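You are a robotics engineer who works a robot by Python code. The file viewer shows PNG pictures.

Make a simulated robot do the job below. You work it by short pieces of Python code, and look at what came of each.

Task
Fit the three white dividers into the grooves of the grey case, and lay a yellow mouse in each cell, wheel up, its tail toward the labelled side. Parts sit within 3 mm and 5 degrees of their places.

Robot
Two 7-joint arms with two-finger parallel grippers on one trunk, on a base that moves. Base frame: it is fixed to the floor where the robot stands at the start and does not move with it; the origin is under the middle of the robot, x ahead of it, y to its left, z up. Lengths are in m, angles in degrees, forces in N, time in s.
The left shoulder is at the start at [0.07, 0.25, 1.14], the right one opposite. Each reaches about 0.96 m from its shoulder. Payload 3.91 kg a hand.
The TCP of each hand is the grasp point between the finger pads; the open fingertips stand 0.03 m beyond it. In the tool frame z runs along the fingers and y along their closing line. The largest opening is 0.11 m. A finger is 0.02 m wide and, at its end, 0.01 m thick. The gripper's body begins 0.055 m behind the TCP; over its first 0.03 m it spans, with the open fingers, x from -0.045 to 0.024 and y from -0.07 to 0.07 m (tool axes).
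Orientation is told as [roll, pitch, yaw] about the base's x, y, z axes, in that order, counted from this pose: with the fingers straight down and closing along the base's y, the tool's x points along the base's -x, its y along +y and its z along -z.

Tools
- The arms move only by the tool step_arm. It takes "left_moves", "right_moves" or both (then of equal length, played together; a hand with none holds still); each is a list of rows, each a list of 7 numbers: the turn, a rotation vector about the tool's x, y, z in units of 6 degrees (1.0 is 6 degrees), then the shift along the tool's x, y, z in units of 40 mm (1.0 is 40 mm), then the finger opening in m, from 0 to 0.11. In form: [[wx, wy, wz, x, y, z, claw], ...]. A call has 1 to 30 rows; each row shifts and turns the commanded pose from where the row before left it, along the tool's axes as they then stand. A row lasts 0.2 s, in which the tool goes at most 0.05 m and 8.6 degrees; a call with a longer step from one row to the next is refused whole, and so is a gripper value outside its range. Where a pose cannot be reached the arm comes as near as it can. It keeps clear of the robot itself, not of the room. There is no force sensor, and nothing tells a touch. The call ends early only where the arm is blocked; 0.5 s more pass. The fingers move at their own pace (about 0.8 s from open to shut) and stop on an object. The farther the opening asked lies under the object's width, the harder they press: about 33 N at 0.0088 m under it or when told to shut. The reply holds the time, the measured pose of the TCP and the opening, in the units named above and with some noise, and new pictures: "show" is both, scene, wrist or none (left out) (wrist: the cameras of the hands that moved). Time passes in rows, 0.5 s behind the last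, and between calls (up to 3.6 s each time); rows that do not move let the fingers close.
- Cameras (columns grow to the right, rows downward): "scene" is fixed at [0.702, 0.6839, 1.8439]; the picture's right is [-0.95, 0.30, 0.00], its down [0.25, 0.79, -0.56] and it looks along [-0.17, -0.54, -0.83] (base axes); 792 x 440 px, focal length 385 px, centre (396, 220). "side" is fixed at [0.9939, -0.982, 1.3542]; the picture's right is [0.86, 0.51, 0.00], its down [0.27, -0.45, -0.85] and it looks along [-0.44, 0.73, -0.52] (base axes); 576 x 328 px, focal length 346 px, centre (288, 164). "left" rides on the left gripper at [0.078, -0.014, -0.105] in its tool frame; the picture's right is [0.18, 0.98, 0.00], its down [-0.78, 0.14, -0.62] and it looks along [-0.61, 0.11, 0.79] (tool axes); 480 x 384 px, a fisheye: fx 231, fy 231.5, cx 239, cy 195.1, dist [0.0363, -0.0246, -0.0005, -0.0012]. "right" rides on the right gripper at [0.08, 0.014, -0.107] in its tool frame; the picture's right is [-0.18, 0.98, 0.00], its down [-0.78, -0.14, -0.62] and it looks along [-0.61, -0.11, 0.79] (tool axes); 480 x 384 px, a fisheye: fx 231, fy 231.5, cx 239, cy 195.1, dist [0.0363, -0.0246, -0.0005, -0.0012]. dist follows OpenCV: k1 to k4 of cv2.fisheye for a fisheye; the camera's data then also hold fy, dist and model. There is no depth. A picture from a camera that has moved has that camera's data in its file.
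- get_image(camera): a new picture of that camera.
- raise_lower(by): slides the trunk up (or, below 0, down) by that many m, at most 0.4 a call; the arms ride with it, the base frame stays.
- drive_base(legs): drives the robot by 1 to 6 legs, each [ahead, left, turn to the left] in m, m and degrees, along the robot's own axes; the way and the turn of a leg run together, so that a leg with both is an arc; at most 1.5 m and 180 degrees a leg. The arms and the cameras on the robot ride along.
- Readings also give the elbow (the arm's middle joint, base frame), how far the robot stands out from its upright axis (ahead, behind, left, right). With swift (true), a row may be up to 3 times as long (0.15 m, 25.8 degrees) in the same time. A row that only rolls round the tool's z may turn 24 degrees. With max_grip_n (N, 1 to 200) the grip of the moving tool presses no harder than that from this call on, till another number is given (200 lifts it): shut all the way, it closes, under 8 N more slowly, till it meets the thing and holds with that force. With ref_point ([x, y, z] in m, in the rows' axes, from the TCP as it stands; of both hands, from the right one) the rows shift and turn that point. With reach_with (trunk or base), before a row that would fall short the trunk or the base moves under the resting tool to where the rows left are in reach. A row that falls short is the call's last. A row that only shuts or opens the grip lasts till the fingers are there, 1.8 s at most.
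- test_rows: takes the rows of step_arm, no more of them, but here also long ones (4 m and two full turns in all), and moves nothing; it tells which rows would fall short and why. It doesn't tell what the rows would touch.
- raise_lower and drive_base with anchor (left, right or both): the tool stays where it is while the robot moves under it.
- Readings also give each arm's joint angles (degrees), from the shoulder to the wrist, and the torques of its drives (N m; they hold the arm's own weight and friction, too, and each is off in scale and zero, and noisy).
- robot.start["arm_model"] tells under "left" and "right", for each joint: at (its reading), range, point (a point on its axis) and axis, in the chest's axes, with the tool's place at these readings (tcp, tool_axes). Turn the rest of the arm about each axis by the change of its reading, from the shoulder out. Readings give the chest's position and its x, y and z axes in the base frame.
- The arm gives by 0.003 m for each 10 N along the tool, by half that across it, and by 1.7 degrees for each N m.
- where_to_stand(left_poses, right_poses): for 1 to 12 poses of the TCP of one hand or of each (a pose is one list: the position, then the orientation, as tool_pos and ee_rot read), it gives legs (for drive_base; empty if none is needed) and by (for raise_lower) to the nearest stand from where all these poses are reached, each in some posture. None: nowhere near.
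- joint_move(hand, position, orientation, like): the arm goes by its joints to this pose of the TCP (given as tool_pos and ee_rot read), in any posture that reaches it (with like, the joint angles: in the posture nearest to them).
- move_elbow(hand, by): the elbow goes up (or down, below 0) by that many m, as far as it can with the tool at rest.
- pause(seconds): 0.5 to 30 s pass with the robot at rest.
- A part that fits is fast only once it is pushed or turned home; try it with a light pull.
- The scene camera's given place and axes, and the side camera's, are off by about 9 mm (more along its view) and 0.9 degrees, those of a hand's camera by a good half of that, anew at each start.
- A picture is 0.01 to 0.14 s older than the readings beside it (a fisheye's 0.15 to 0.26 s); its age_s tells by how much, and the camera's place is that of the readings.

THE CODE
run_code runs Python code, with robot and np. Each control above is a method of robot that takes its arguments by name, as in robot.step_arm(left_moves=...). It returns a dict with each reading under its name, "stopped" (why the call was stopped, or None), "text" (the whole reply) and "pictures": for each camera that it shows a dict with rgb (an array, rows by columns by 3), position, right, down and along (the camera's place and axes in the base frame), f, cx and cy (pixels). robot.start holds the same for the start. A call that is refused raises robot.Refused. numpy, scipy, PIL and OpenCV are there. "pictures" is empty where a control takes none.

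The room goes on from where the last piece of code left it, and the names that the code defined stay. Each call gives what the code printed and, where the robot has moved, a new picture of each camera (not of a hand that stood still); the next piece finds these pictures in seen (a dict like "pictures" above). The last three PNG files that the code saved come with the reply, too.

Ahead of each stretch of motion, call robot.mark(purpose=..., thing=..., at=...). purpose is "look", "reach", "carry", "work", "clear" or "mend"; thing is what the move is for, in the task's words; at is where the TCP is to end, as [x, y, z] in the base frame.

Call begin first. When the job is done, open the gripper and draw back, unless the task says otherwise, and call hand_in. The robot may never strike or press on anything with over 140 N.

Request:
begin()

```text
The code runs in /workdir/runs/start0.
time: 0.0
left_tool_pos: [0.5389, 0.166, 1.0584]
left_ee_rot: [0.0, 0.1, -0.1]
left_gripper_width: 0.11
left_joint angles: [80.1, 36.3, -60.0, 108.3, 89.5, -115.3, 69.7]
left_joint torques: [21.9, 0.56, 7.73, 2.47, 0.01, -0.1, 0.26]
left_elbow: [0.3975, 0.4721, 1.0949]
right_tool_pos: [0.4466, -0.2276, 1.0695]
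right_ee_rot: [0.0, 0.1, 0.0]
right_gripper_width: 0.1097
right_joint angles: [79.4, 49.7, -55.8, 125.0, -80.4, 115.2, -104.7]
right_joint torques: [15.48, 0.74, 8.2, -0.74, 0.0, -0.15, -0.08]
right_elbow: [0.3395, -0.5436, 1.099]
trunk travel left (down, up): [-0.575, 0.365]
robot x, y, heading: [0.0013, -0.0031, 0.2]
stands out: [0.59, 0.29, 0.554, 0.626]
chest position: [0.0038, -0.0014, 1.1398]
chest axes: [[1.0, 0.0, -0.0038], [0.0, 1.0, 0.0003], [0.0038, -0.0003, 1.0]]
at 0 s; pictures: scene, right, left, side
```

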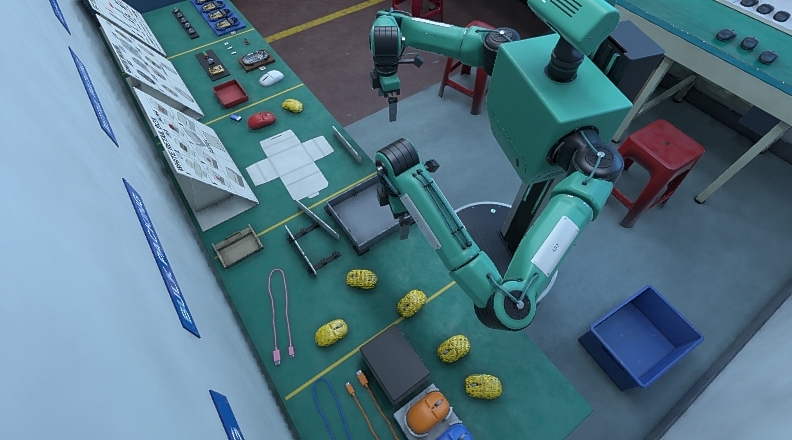

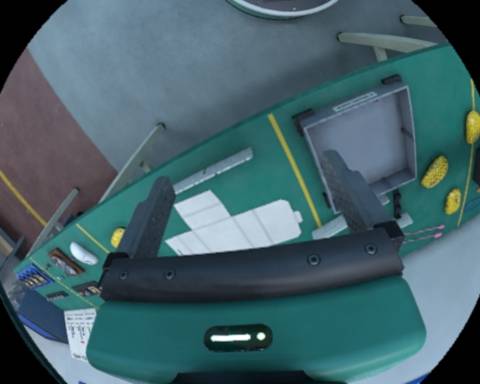

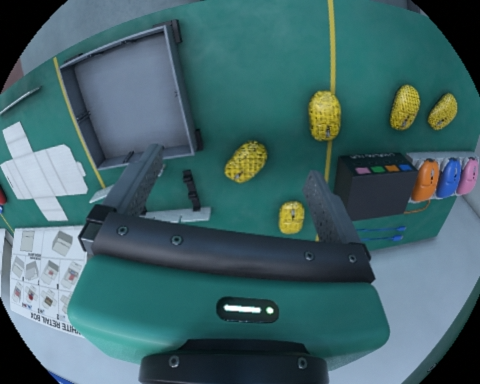

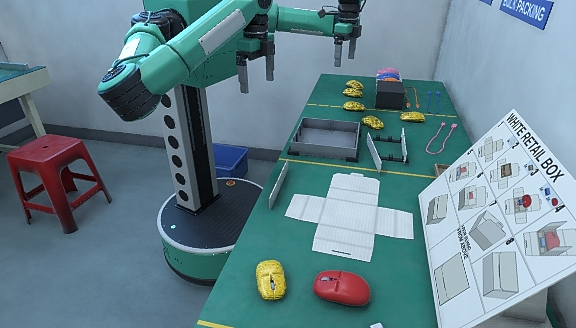

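```python
import cv2, json
from PIL import Image
S=robot.start
print(S.keys())
for k,v in S.items():
    if k not in('pictures','text'): print(k,v)
for c,p in S['pictures'].items():
    print(c,{k:(v if k!='rgb' else v.shape) for k,v in p.items()})
def crop(p,x0,y0,x1,y1,s,name,interp=cv2.INTER_CUBIC):
    im=p['rgb'] if isinstance(p,dict) else p
    c=cv2.resize(im[y0:y1,x0:x1],None,fx=s,fy=s,interpolation=interp)
    Image.fromarray(c).save(name)
P0=S['pictures']
crop(P0['scene'],200,80,520,420,4,'a.png')
crop(P0['side'],230,60,480,320,5,'b.png')
crop(P0['left'],0,0,480,260,3,'c.png')
```

```text
dict_keys(['stopped', 'text', 'time', 'left_tool_pos', 'left_ee_rot', 'left_gripper_width', 'left_joint angles', 'left_joint torques', 'left_elbow', 'right_tool_pos', 'right_ee_rot', 'right_gripper_width', 'right_joint angles', 'right_joint torques', 'right_elbow', 'trunk travel left (down, up)', 'robot x, y, heading', 'stands out', 'chest position', 'chest axes', 'pictures', 'arm_model'])
stopped None
time 0.0
left_tool_pos [0.5389, 0.166, 1.0584]
left_ee_rot [0.0, 0.1, -0.1]
left_gripper_width 0.11
left_joint angles [80.1, 36.3, -60.0, 108.3, 89.5, -115.3, 69.7]
left_joint torques [21.9, 0.56, 7.73, 2.47, 0.01, -0.1, 0.26]
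left_elbow [0.3975, 0.4721, 1.0949]
right_tool_pos [0.4466, -0.2276, 1.0695]
right_ee_rot [0.0, 0.1, 0.0]
right_gripper_width 0.1097
right_joint angles [79.4, 49.7, -55.8, 125.0, -80.4, 115.2, -104.7]
right_joint torques [15.48, 0.74, 8.2, -0.74, 0.0, -0.15, -0.08]
right_elbow [0.3395, -0.5436, 1.099]
trunk travel left (down, up) [-0.575, 0.365]
robot x, y, heading [0.0013, -0.0031, 0.2]
stands out [0.59, 0.29, 0.554, 0.626]
chest position [0.0038, -0.0014, 1.1398]
chest axes [[1.0, 0.0, -0.0038], [0.0, 1.0, 0.0003], [0.0038, -0.0003, 1.0]]
arm_model {'left': {'at': [80.09, 36.31, -59.99, 108.29, 89.54, -115.26, 69.73], 'range': [[-66.0, 170.0], [-23.0, 147.0], [-147.0, 147.0], [2.0, 144.0], [-164.0, 164.0], [-115.0, 115.0], [-172.0, 172.0]], 'point': [[0.0656, 0.1747, 0.0005], [0.0656, 0.2503, 0.0005], [0.1609, 0.3214, -0.0158], [0.3951, 0.4733, -0.0457], [0.4507, 0.3797, 0.0051], [0.5288, 0.1663, 0.113], [0.5292, 0.1663, 0.058]], 'axis': [[0.0, -1.0, 0.0003], [0.1683, 0.0003, 0.9857], [-0.7943, -0.5922, 0.1358], [0.1462, -0.4032, -0.9033], [-0.3106, 0.8483, -0.4289], [-0.938, -0.3465, -0.0061], [-0.0066, 0.0002, 1.0]], 'slides': [False, False, False, False, False, False, False], 'tcp': [0.5301, 0.1662, -0.077], 'tool_axes': [[-1.0, -0.0001, -0.0066], [-0.0001, 1.0, -0.0002], [0.0066, -0.0002, -1.0]]}, 'right': {'at': [79.41, 49.72, -55.78, 125.01, -80.43, 115.18, -104.68], 'range': [[-66.0, 170.0], [-23.0, 147.0], [-147.0, 147.0], [2.0, 144.0], [-164.0, 164.0], [-115.0, 115.0], [-172.0, 172.0]], 'point': [[0.0656, -0.1741, 0.0006], [0.0656, -0.2497, 0.0007], [0.1419, -0.3412, -0.0133], [0.3345, -0.5441, -0.037], [0.38, -0.4468, 0.0166], [0.4369, -0.2265, 0.124], [0.4373, -0.2265, 0.069]], 'axis': [[0.0, -1.0, 0.0003], [-0.18, -0.0003, -0.9837], [0.636, -0.7629, -0.1161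], [-0.2732, -0.3633, 0.8907], [0.2263, 0.8757, 0.4266], [-0.9674, 0.2533, -0.0067], [0.0068, -0.0005, -1.0]], 'slides': [False, False, False, False, False, False, False], 'tcp': [0.4382, -0.2266, -0.066], 'tool_axes': [[-1.0, -0.0001, -0.0068], [-0.0001, 1.0, -0.0005], [0.0068, -0.0005, -1.0]]}}
scene {'position': array([0.702 , 0.6839, 1.8439]), 'right': array([-0.9542,  0.2993,  0.    ]), 'down': array([ 0.2476,  0.7895, -0.5615]), 'along': array([-0.168 , -0.5358, -0.8275]), 'f': 385.4, 'cx': 396.0, 'cy': 220.0, 'age_s': 0.037, 'rgb': (440, 792, 3)}
right {'position': array([ 0.3659, -0.2128,  1.1755]), 'right': array([1.783e-01, 9.840e-01, 8.000e-04]), 'down': array([ 0.7758, -0.1411,  0.6151]), 'along': array([ 0.6054, -0.1091, -0.7885]), 'f': 231.0, 'cx': 239.0, 'cy': 195.1, 'fy': 231.5, 'dist': array([ 0.0363, -0.0246, -0.0005, -0.0012]), 'model': 'fisheye', 'age_s': 0.193, 'rgb': (384, 480, 3)}
left {'position': array([0.4608, 0.1517, 1.1628]), 'right': array([-0.1775,  0.9842,  0.0023]), 'down': array([0.777 , 0.1387, 0.6141]), 'along': array([ 0.604 ,  0.1107, -0.7892]), 'f': 231.0, 'cx': 239.0, 'cy': 195.1, 'fy': 231.5, 'dist': array([ 0.0363, -0.0246, -0.0005, -0.0012]), 'model': 'fisheye', 'age_s': 0.163, 'rgb': (384, 480, 3)}
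side {'position': array([ 0.9939, -0.982 ,  1.3542]), 'right': array([0.859, 0.512, 0.   ]), 'down': array([ 0.2671, -0.448 , -0.8532]), 'along': array([-0.4369,  0.7329, -0.5216]), 'f': 345.5, 'cx': 288.0, 'cy': 164.0, 'age_s': 0.044, 'rgb': (328, 576, 3)}
at 0 s; pictures: a.png, b.png, c.png
```

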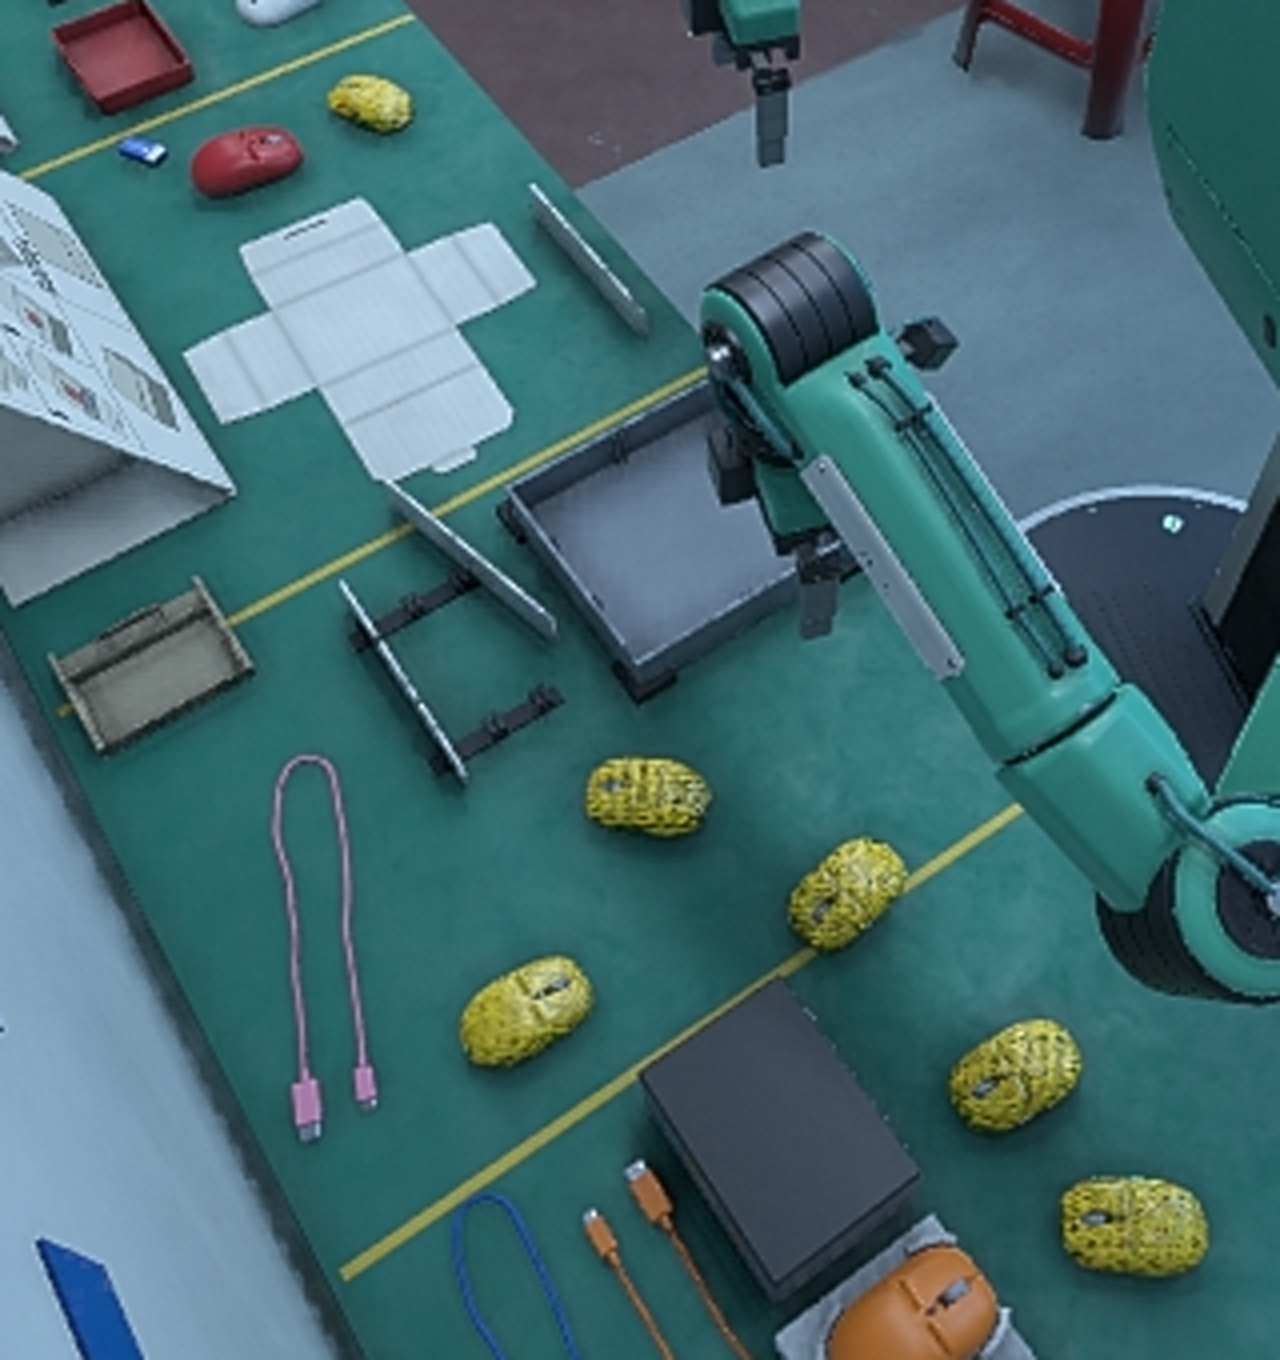

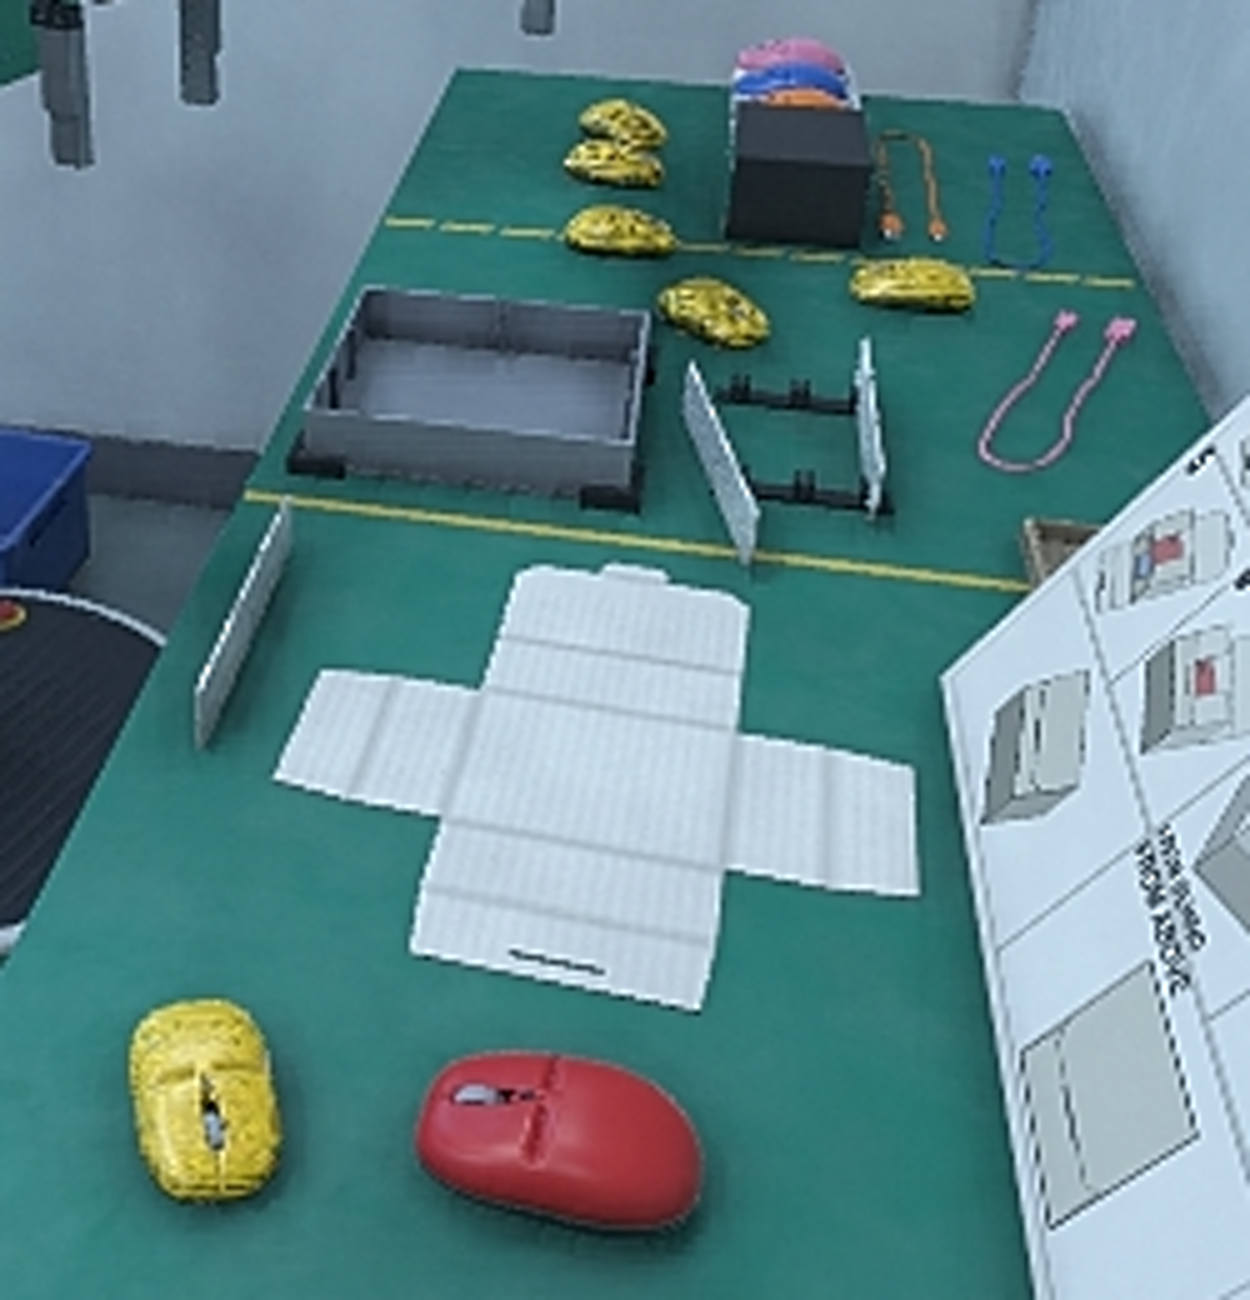

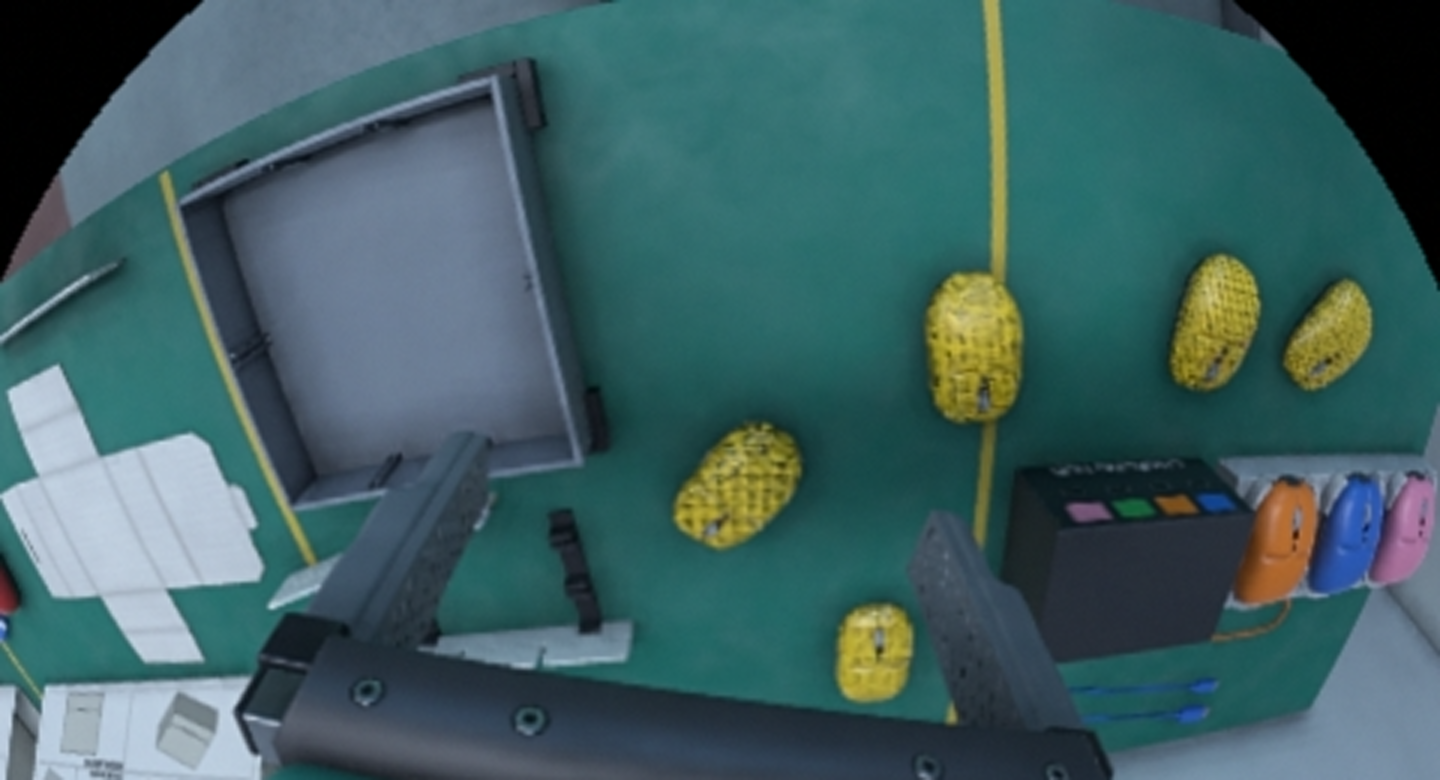

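```python
def avgpic(cam,n=8):
    ps=[robot.get_image(camera=cam) for _ in range(n)]
    p=dict(ps[-1]['pictures'][cam])
    p['rgb']=np.mean([q['pictures'][cam]['rgb'].astype(np.float32) for q in ps],0).round().astype(np.uint8)
    return p
r=robot.get_image(camera='scene'); print(r.keys()); print(r['text'])
A0={c:avgpic(c,10) for c in ['scene','side','left','right']}
crop(A0['right'],150,50,450,270,5,'a.png')
crop(A0['side'],260,100,430,220,8,'b.png')
crop(A0['scene'],270,110,410,290,8,'c.png')
print(robot.get_image(camera='scene').get('time'))
```

```text
dict_keys(['stopped', 'text', 'taken', 'pictures'])
taken
None
at 0 s; pictures: a.png, b.png, c.png
```

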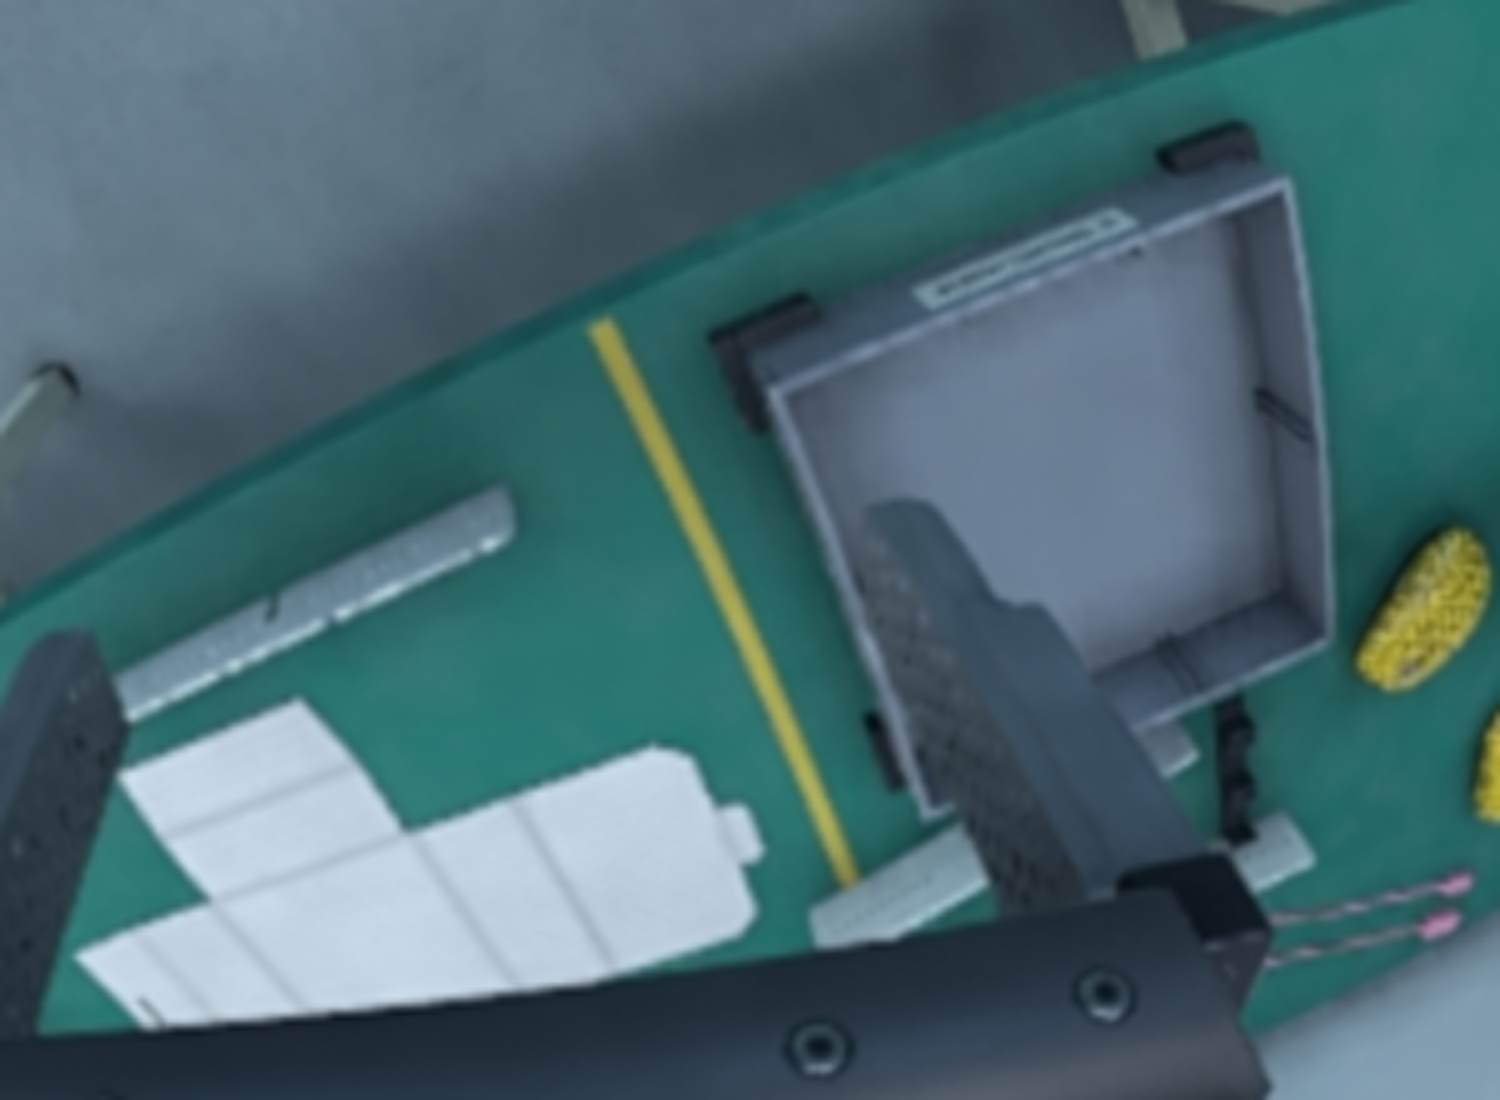

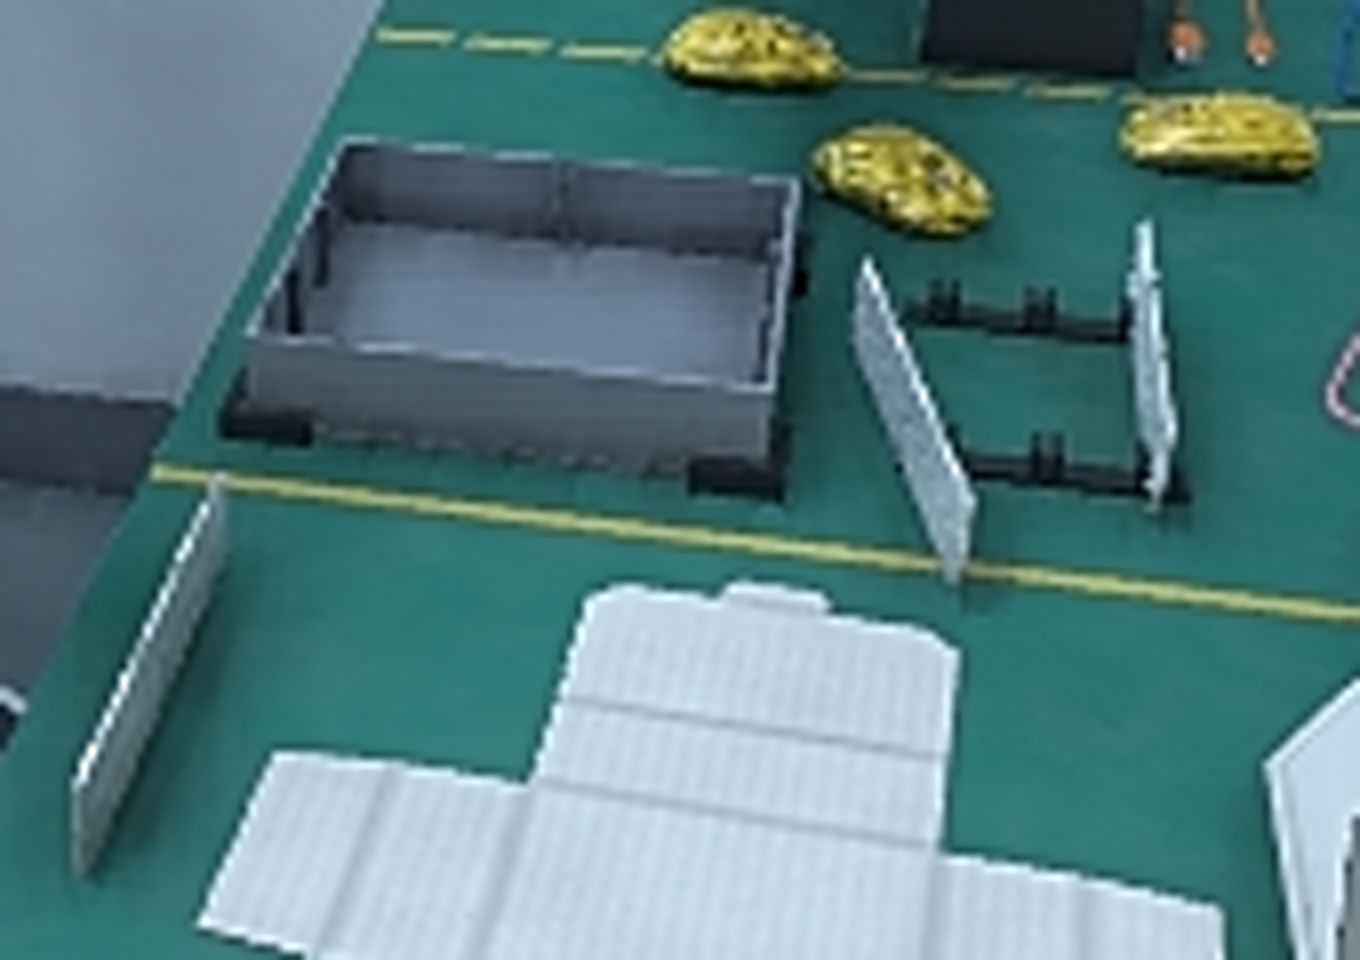

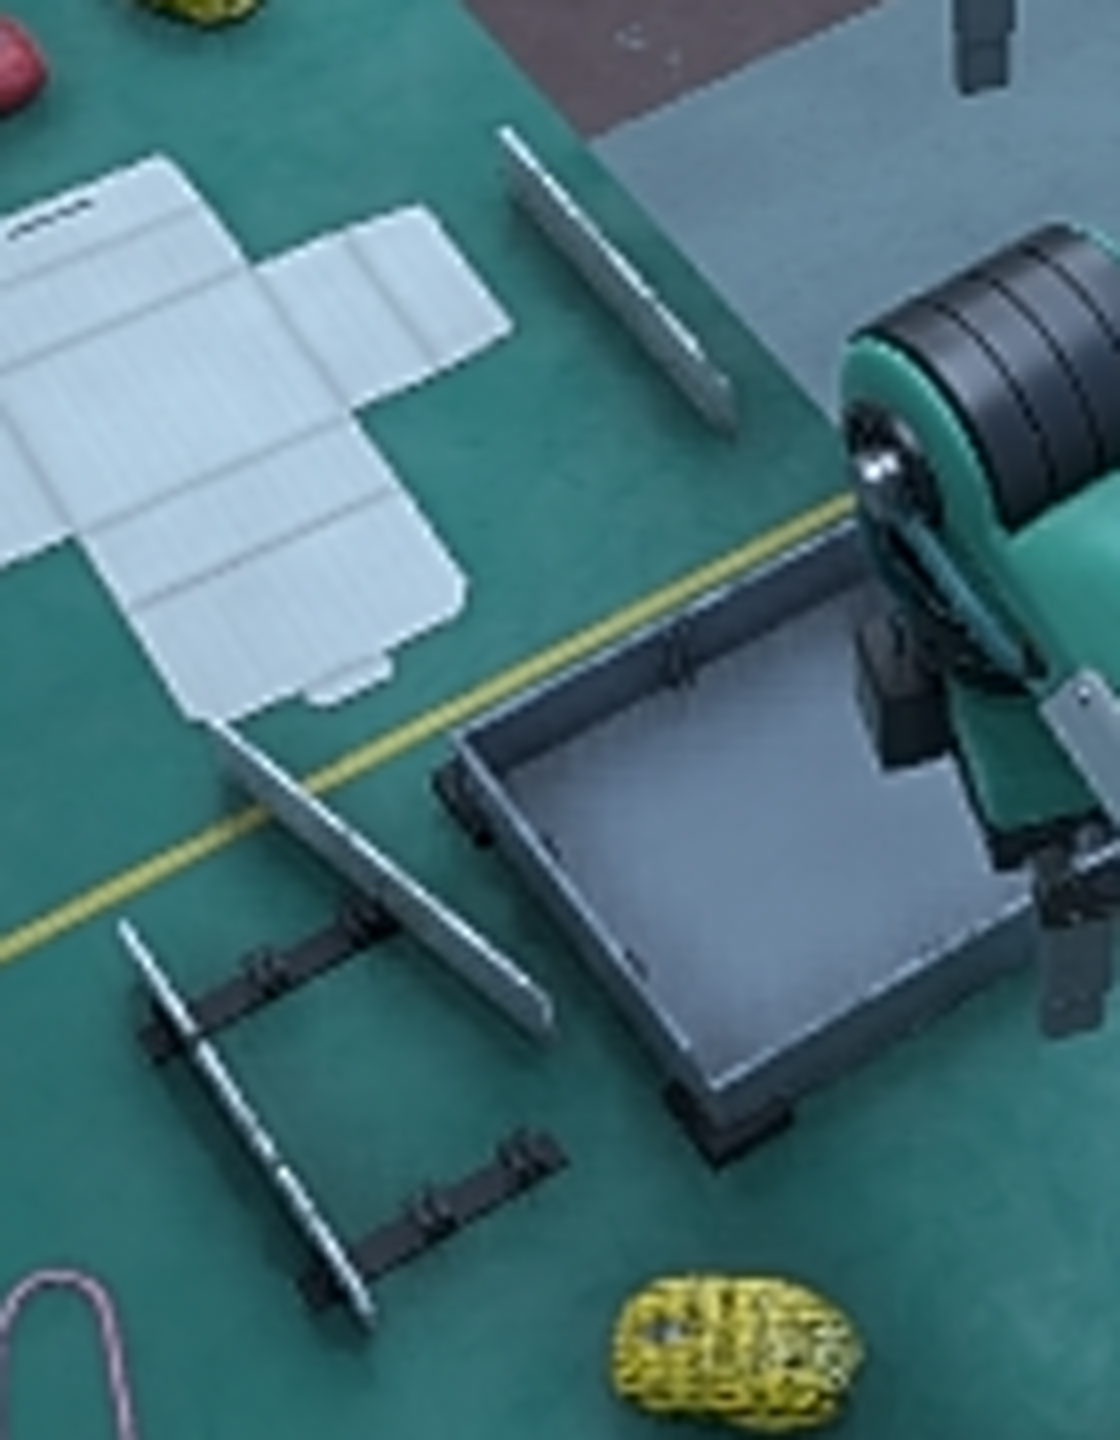

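```python
from scipy.spatial.transform import Rotation as Rot
from scipy.optimize import least_squares
def camR(p):
    R=np.array([p['right'],p['down'],p['along']],float).T
    u,s,vt=np.linalg.svd(R); return u@vt
def proj(p,X):
    X=np.atleast_2d(np.array(X,float))
    c=(X-p['position'])@camR(p)
    if p.get('model')=='fisheye':
        r=np.hypot(c[:,0],c[:,1]); th=np.arctan2(r,c[:,2]); k=p['dist']
        td=th*(1+k[0]*th**2+k[1]*th**4+k[2]*th**6+k[3]*th**8)
        s=td/np.maximum(r,1e-12)
        return np.stack([p['f']*c[:,0]*s+p['cx'],p['fy']*c[:,1]*s+p['cy']],1)
    return np.stack([p['f']*c[:,0]/c[:,2]+p['cx'],p['f']*c[:,1]/c[:,2]+p['cy']],1)
def ray(p,uv):
    uv=np.atleast_2d(np.array(uv,float))
    if p.get('model')=='fisheye':
        x=(uv[:,0]-p['cx'])/p['f']; y=(uv[:,1]-p['cy'])/p['fy']; td=np.hypot(x,y); k=p['dist']; th=td.copy()
        for _ in range(20):
            f=th*(1+k[0]*th**2+k[1]*th**4+k[2]*th**6+k[3]*th**8)-td
            df=1+3*k[0]*th**2+5*k[1]*th**4+7*k[2]*th**6+9*k[3]*th**8
            th-=f/df
        s=np.sin(th)/np.maximum(td,1e-12)
        d=np.stack([x*s,y*s,np.cos(th)],1)
    else:
        d=np.stack([(uv[:,0]-p['cx'])/p['f'],(uv[:,1]-p['cy'])/p['f'],np.ones(len(uv))],1)
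        d/=np.linalg.norm(d,axis=1)[:,None]
    return d@camR(p).T
def onz(p,uv,z):
    d=ray(p,uv); t=(z-p['position'][2])/d[:,2]
    return p['position']+d*t[:,None]
def tri(obs):
    A=np.zeros((3,3));b=np.zeros(3)
    for p,uv in obs:
        d=ray(p,uv)[0];M=np.eye(3)-np.outer(d,d);A+=M;b+=M@p['position']
    X=np.linalg.solve(A,b)
    return X,[np.round(proj(p,X)[0]-uv,1) for p,uv in obs]
def uc(x0,y0,s,u,v): return np.array([x0+(u+.5)/s-.5,y0+(v+.5)/s-.5])
np.set_printoptions(precision=4,suppress=True,linewidth=160)
R_=lambda u,v:(A0['right'],uc(150,50,5,u,v))
D_=lambda u,v:(A0['side'],uc(260,100,8,u,v))
C_=lambda u,v:(A0['scene'],uc(270,110,8,u,v))
L_=lambda u,v:(A0['left'],uc(0,0,3,u,v))
pts={'c_nr':[R_(773,393),D_(252,337),L_(181,205)],
'c_nl':[R_(1287,181),D_(345,145),L_(496,77)],
'c_fl':[R_(1331,638),D_(797,180),L_(579,462),C_(714,1087)],
'c_fr':[R_(928,815),D_(770,387),L_(297,506),C_(459,737)],
'dA_l':[R_(512,541),D_(220,478),C_(730,388)],
'dA_r':[D_(78,785),C_(503,131)],
'dB_l':[R_(1197,762),D_(867,260),C_(548,1000)],
'dB_r':[D_(972,503),C_(210,722),L_(270,607)],
'dC_l':[R_(1313,862),D_(1145,222),C_(372,1312),L_(630,660)],
'dC_r':[D_(1170,440),C_(123,922)],
'card1':[R_(302,700),D_(275,755),C_(512,327),L_(59,366)],
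'card2':[R_(120,775),D_(200,922),C_(422,205),L_(8,388)],
'card3':[R_(404,832),D_(530,783),C_(353,412),L_(101,457)],
'tape':[R_(600,322),D_(155,470),L_(166,174)],
}
for k,o in pts.items(): print(k,*tri(o))
```

```text
c_nr [ 0.5073 -0.1336  0.8378] [array([ 0.4, -2.9]), array([2.1, 0.6]), array([-2.8, -0.6])]
c_nl [0.4472 0.0511 0.84  ] [array([-0.9, -1.1]), array([ 1.5, -0.2]), array([-1.1, -2.4])]
c_fl [0.6351 0.1048 0.8501] [array([-1.1,  0.2]), array([-0.7, -1.4]), array([-4.2,  0.3]), array([0.3, 3. ])]
c_fr [ 0.6939 -0.0768  0.8474] [array([-1.2, -0.9]), array([-0.7, -1.3]), array([-6.8,  2.3]), array([0.4, 4.9])]
dA_l [ 0.5446 -0.2346  0.8478] [array([-6.7, -0. ]), array([-0.2, -3.1]), array([-0.6,  3.1])]
dA_r [ 0.6057 -0.4304  0.8509] [array([-2.4, -1.2]), array([-1.3,  1.1])]
dB_l [0.6878 0.044  0.851 ] [array([-2.4, -0.3]), array([-1. , -1.8]), array([-0.8,  1.6])]
dB_r [ 0.7872 -0.1209  0.8427] [array([-1. , -0.1]), array([0.5, 4. ]), array([-5.2,  2.2])]
dC_l [0.7762 0.149  0.8446] [array([-0.8, -1.2]), array([-0.8, -1.1]), array([-0.9,  1.5]), array([-1.4,  1.1])]
dC_r [ 0.8367 -0.0467  0.8472] [array([-1.2, -0.2]), array([-1. ,  0.4])]
card1 [ 0.6239 -0.327   0.8048] [array([-4.2, -0.4]), array([ 0.6, -1.5]), array([0.3, 5.8]), array([-5.4,  1.6])]
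card2 [ 0.647  -0.4159  0.8044] [array([-4.1, -0.9]), array([ 0.1, -1.1]), array([0.6, 6. ]), array([-4.8,  3.2])]
card3 [ 0.7026 -0.2989  0.8045] [array([-2.8, -0.3]), array([-0.2, -1.3]), array([0.4, 5.5]), array([-5.2,  2. ])]
tape [ 0.4916 -0.1823  0.7957] [array([ 0.3, -2.3]), array([2.1, 0.7]), array([-2.4, -0.8])]
at 0 s; pictures: none, as the robot has not moved
```

```python
def gcrop(p,x0,y0,x1,y1,s,name=None,step=10,gamma=1.0,pts=None,lines=None,ticks=True):
    im=p['rgb'] if isinstance(p,dict) else p
    M=np.array([[s,0,-x0*s],[0,s,-y0*s]],float)
    c=cv2.warpAffine(im,M,(int((x1-x0)*s),int((y1-y0)*s)),flags=cv2.INTER_CUBIC)
    if gamma!=1: c=(255*(c/255.)**gamma).astype(np.uint8)
    c=np.ascontiguousarray(c)
    if ticks:
        for x in range(int(np.ceil(x0/step))*step,x1,step):
            cv2.putText(c,str(x),(int((x-x0)*s)+2,12),0,.4,(255,255,0),1)
            cv2.line(c,(int((x-x0)*s),0),(int((x-x0)*s),8),(255,255,0),1)
        for y in range(int(np.ceil(y0/step))*step,y1,step):
            cv2.putText(c,str(y),(2,int((y-y0)*s)-2),0,.4,(255,255,0),1)
            cv2.line(c,(0,int((y-y0)*s)),(8,int((y-y0)*s)),(255,255,0),1)
    if lines is not None:
        for L in lines:
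            col=(255,0,0)
            if isinstance(L,tuple): L,col=L
            q=((np.array(L)-[x0,y0])*s*16).astype(np.int32)
            cv2.polylines(c,[q],False,col,1,cv2.LINE_AA,4)
    if pts is not None:
        for u in pts:
            q=((np.array(u)-[x0,y0])*s)
            cv2.circle(c,(int(q[0]*16),int(q[1]*16)),48,(255,0,255),1,cv2.LINE_AA,4)
    if name: Image.fromarray(c).save(name)
    return c
gcrop(A0['left'],0,10,230,240,6,'a.png',gamma=.8)
gcrop(A0['side'],220,0,440,110,6,'b.png',gamma=.8)
gcrop(A0['left'],210,60,480,260,5,'c.png',gamma=.8)
```

```text
at 0 s; pictures: a.png, b.png, c.png
```

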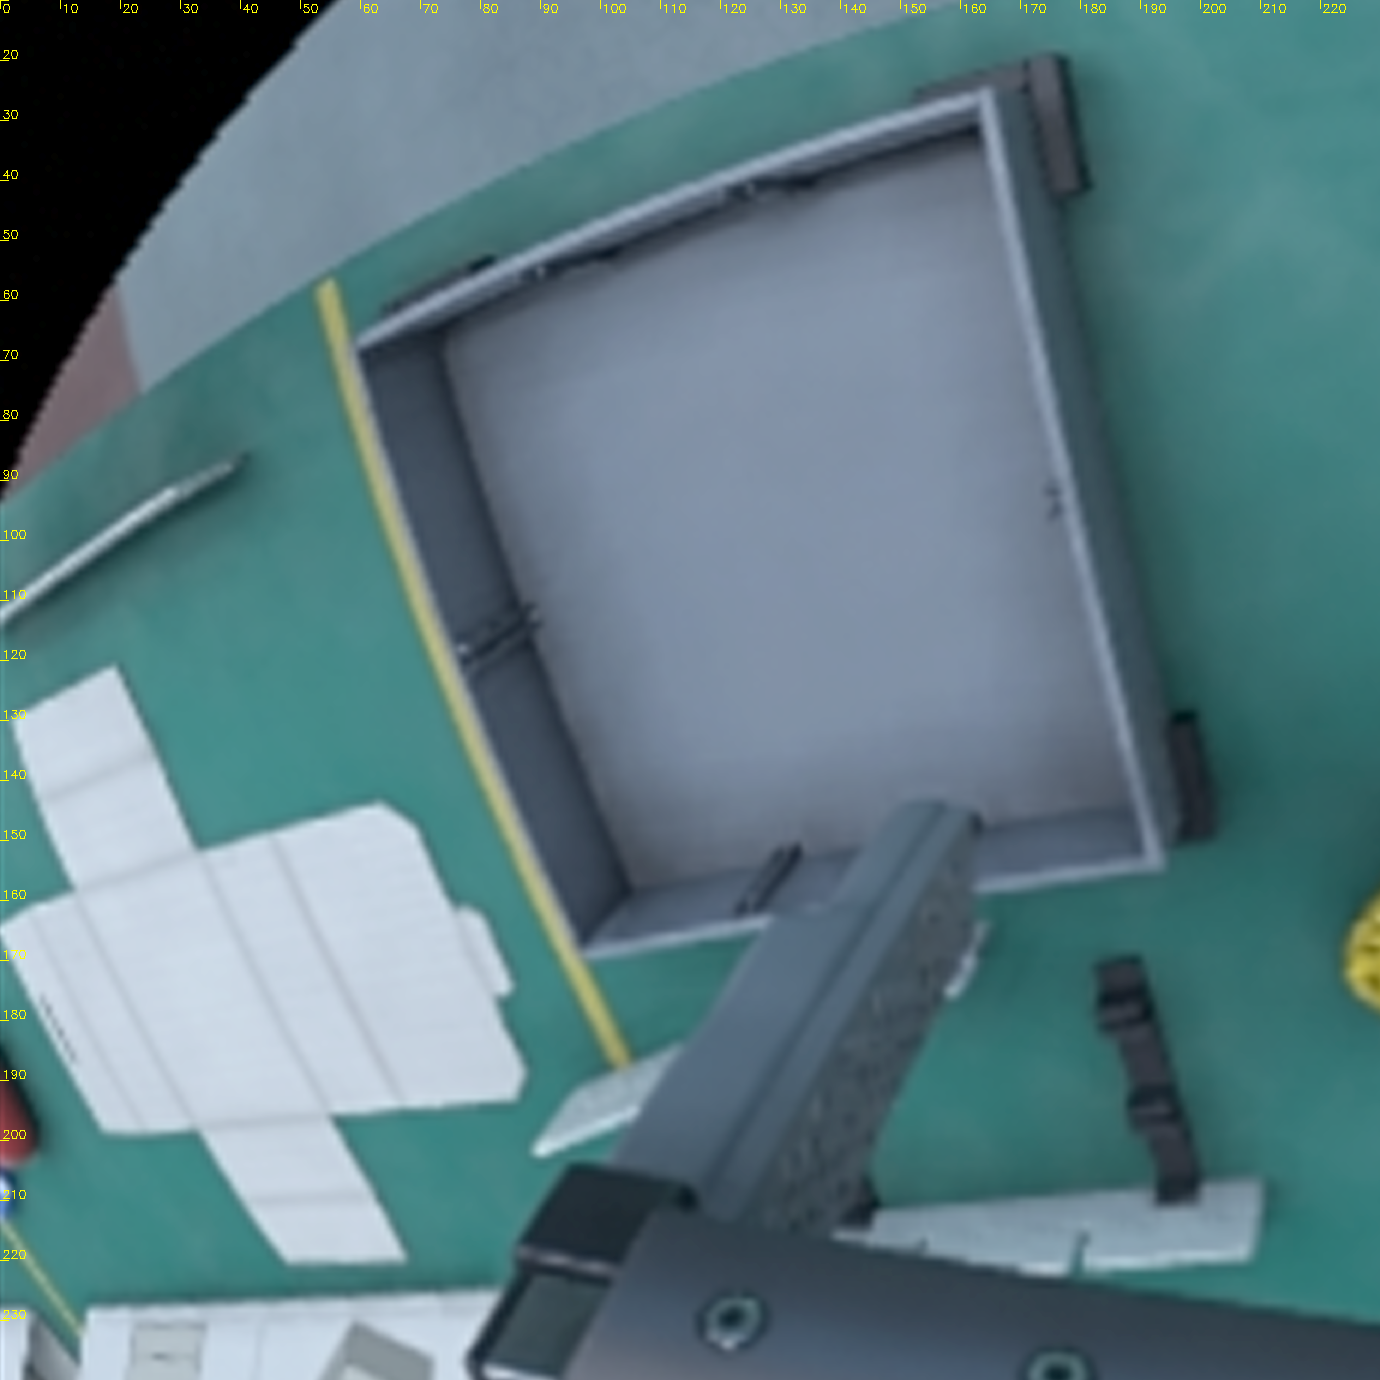

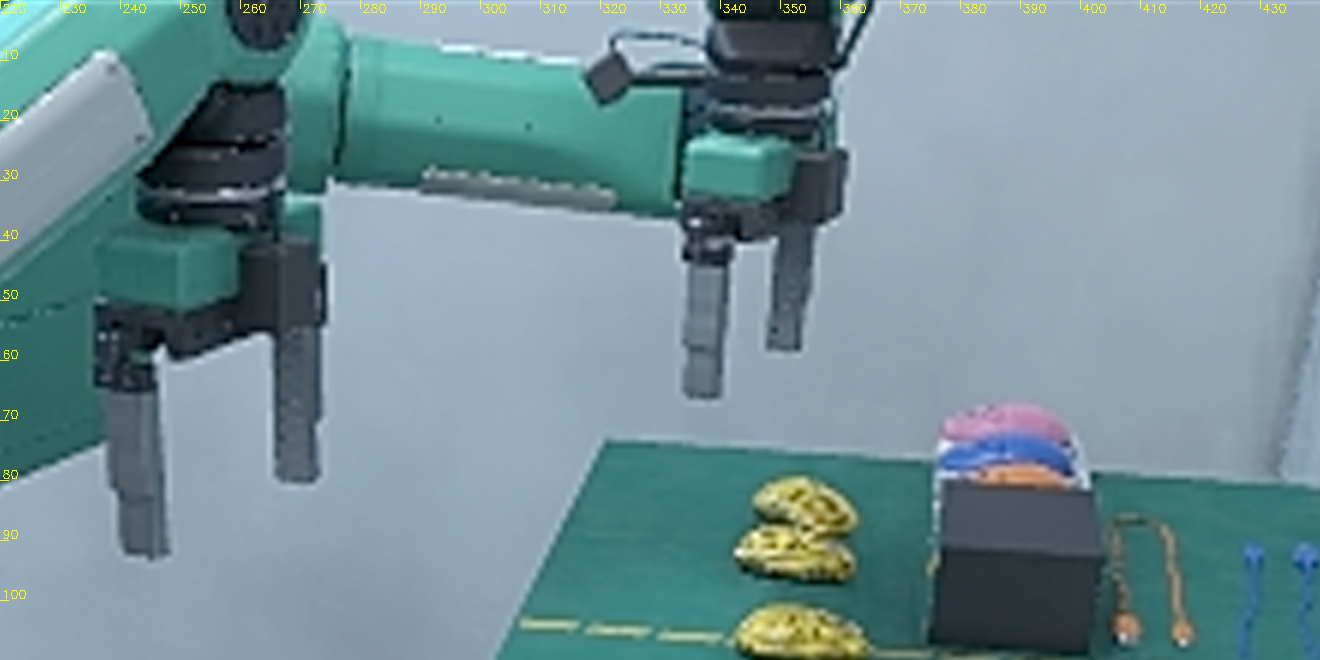

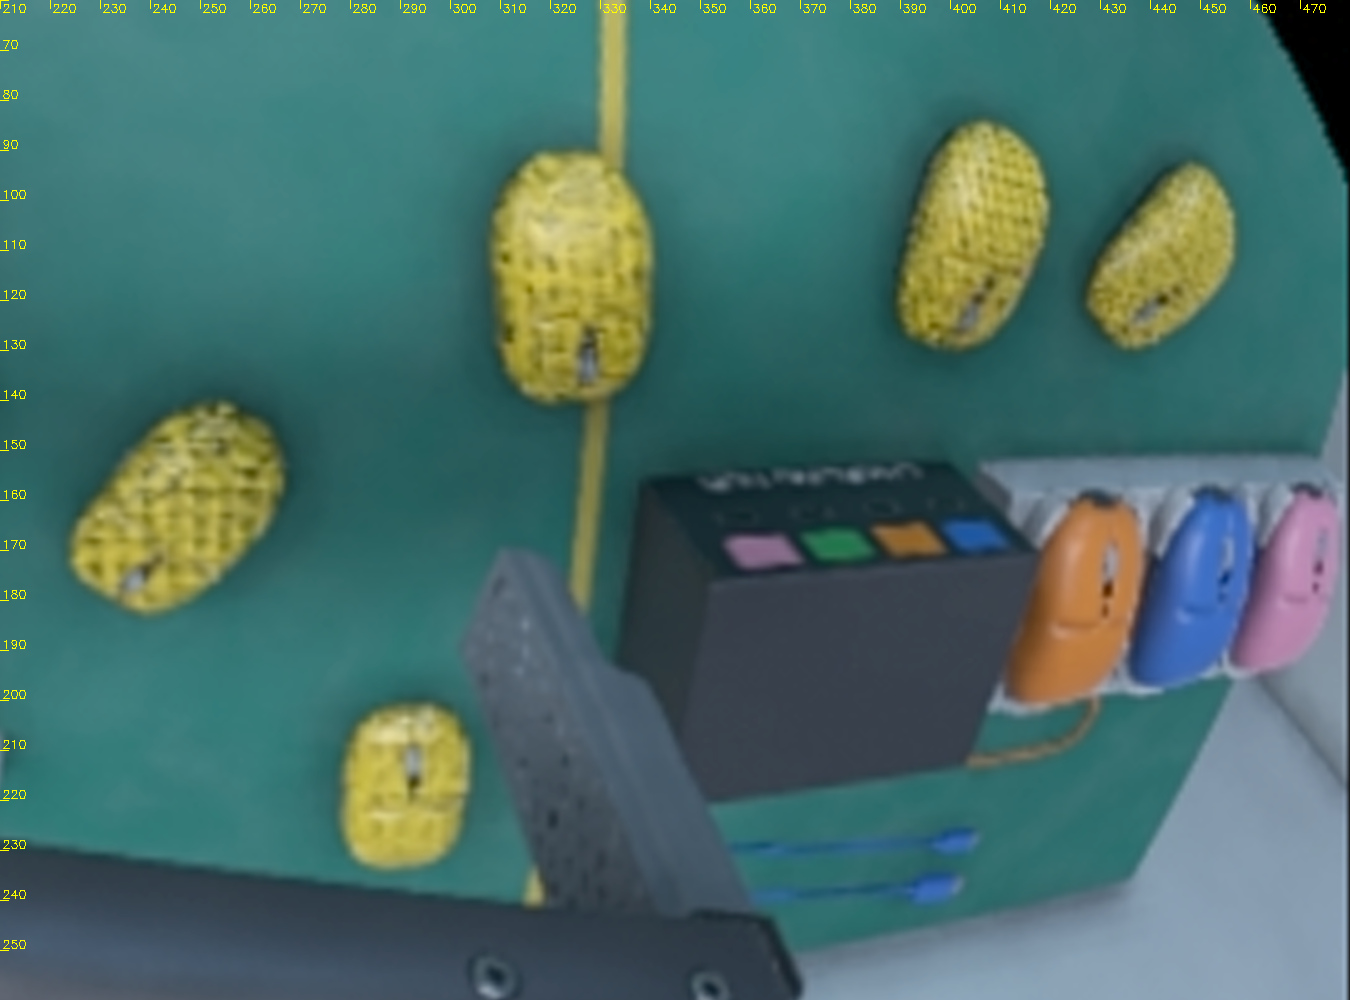

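```python
gcrop(A0['right'],140,60,450,270,5,'a.png',gamma=.8)
gcrop(A0['side'],260,105,440,275,8,'b.png',gamma=.8)
gcrop(A0['scene'],235,70,425,290,7,'c.png',gamma=.8)
```

```text
at 0 s; pictures: a.png, b.png, c.png
```

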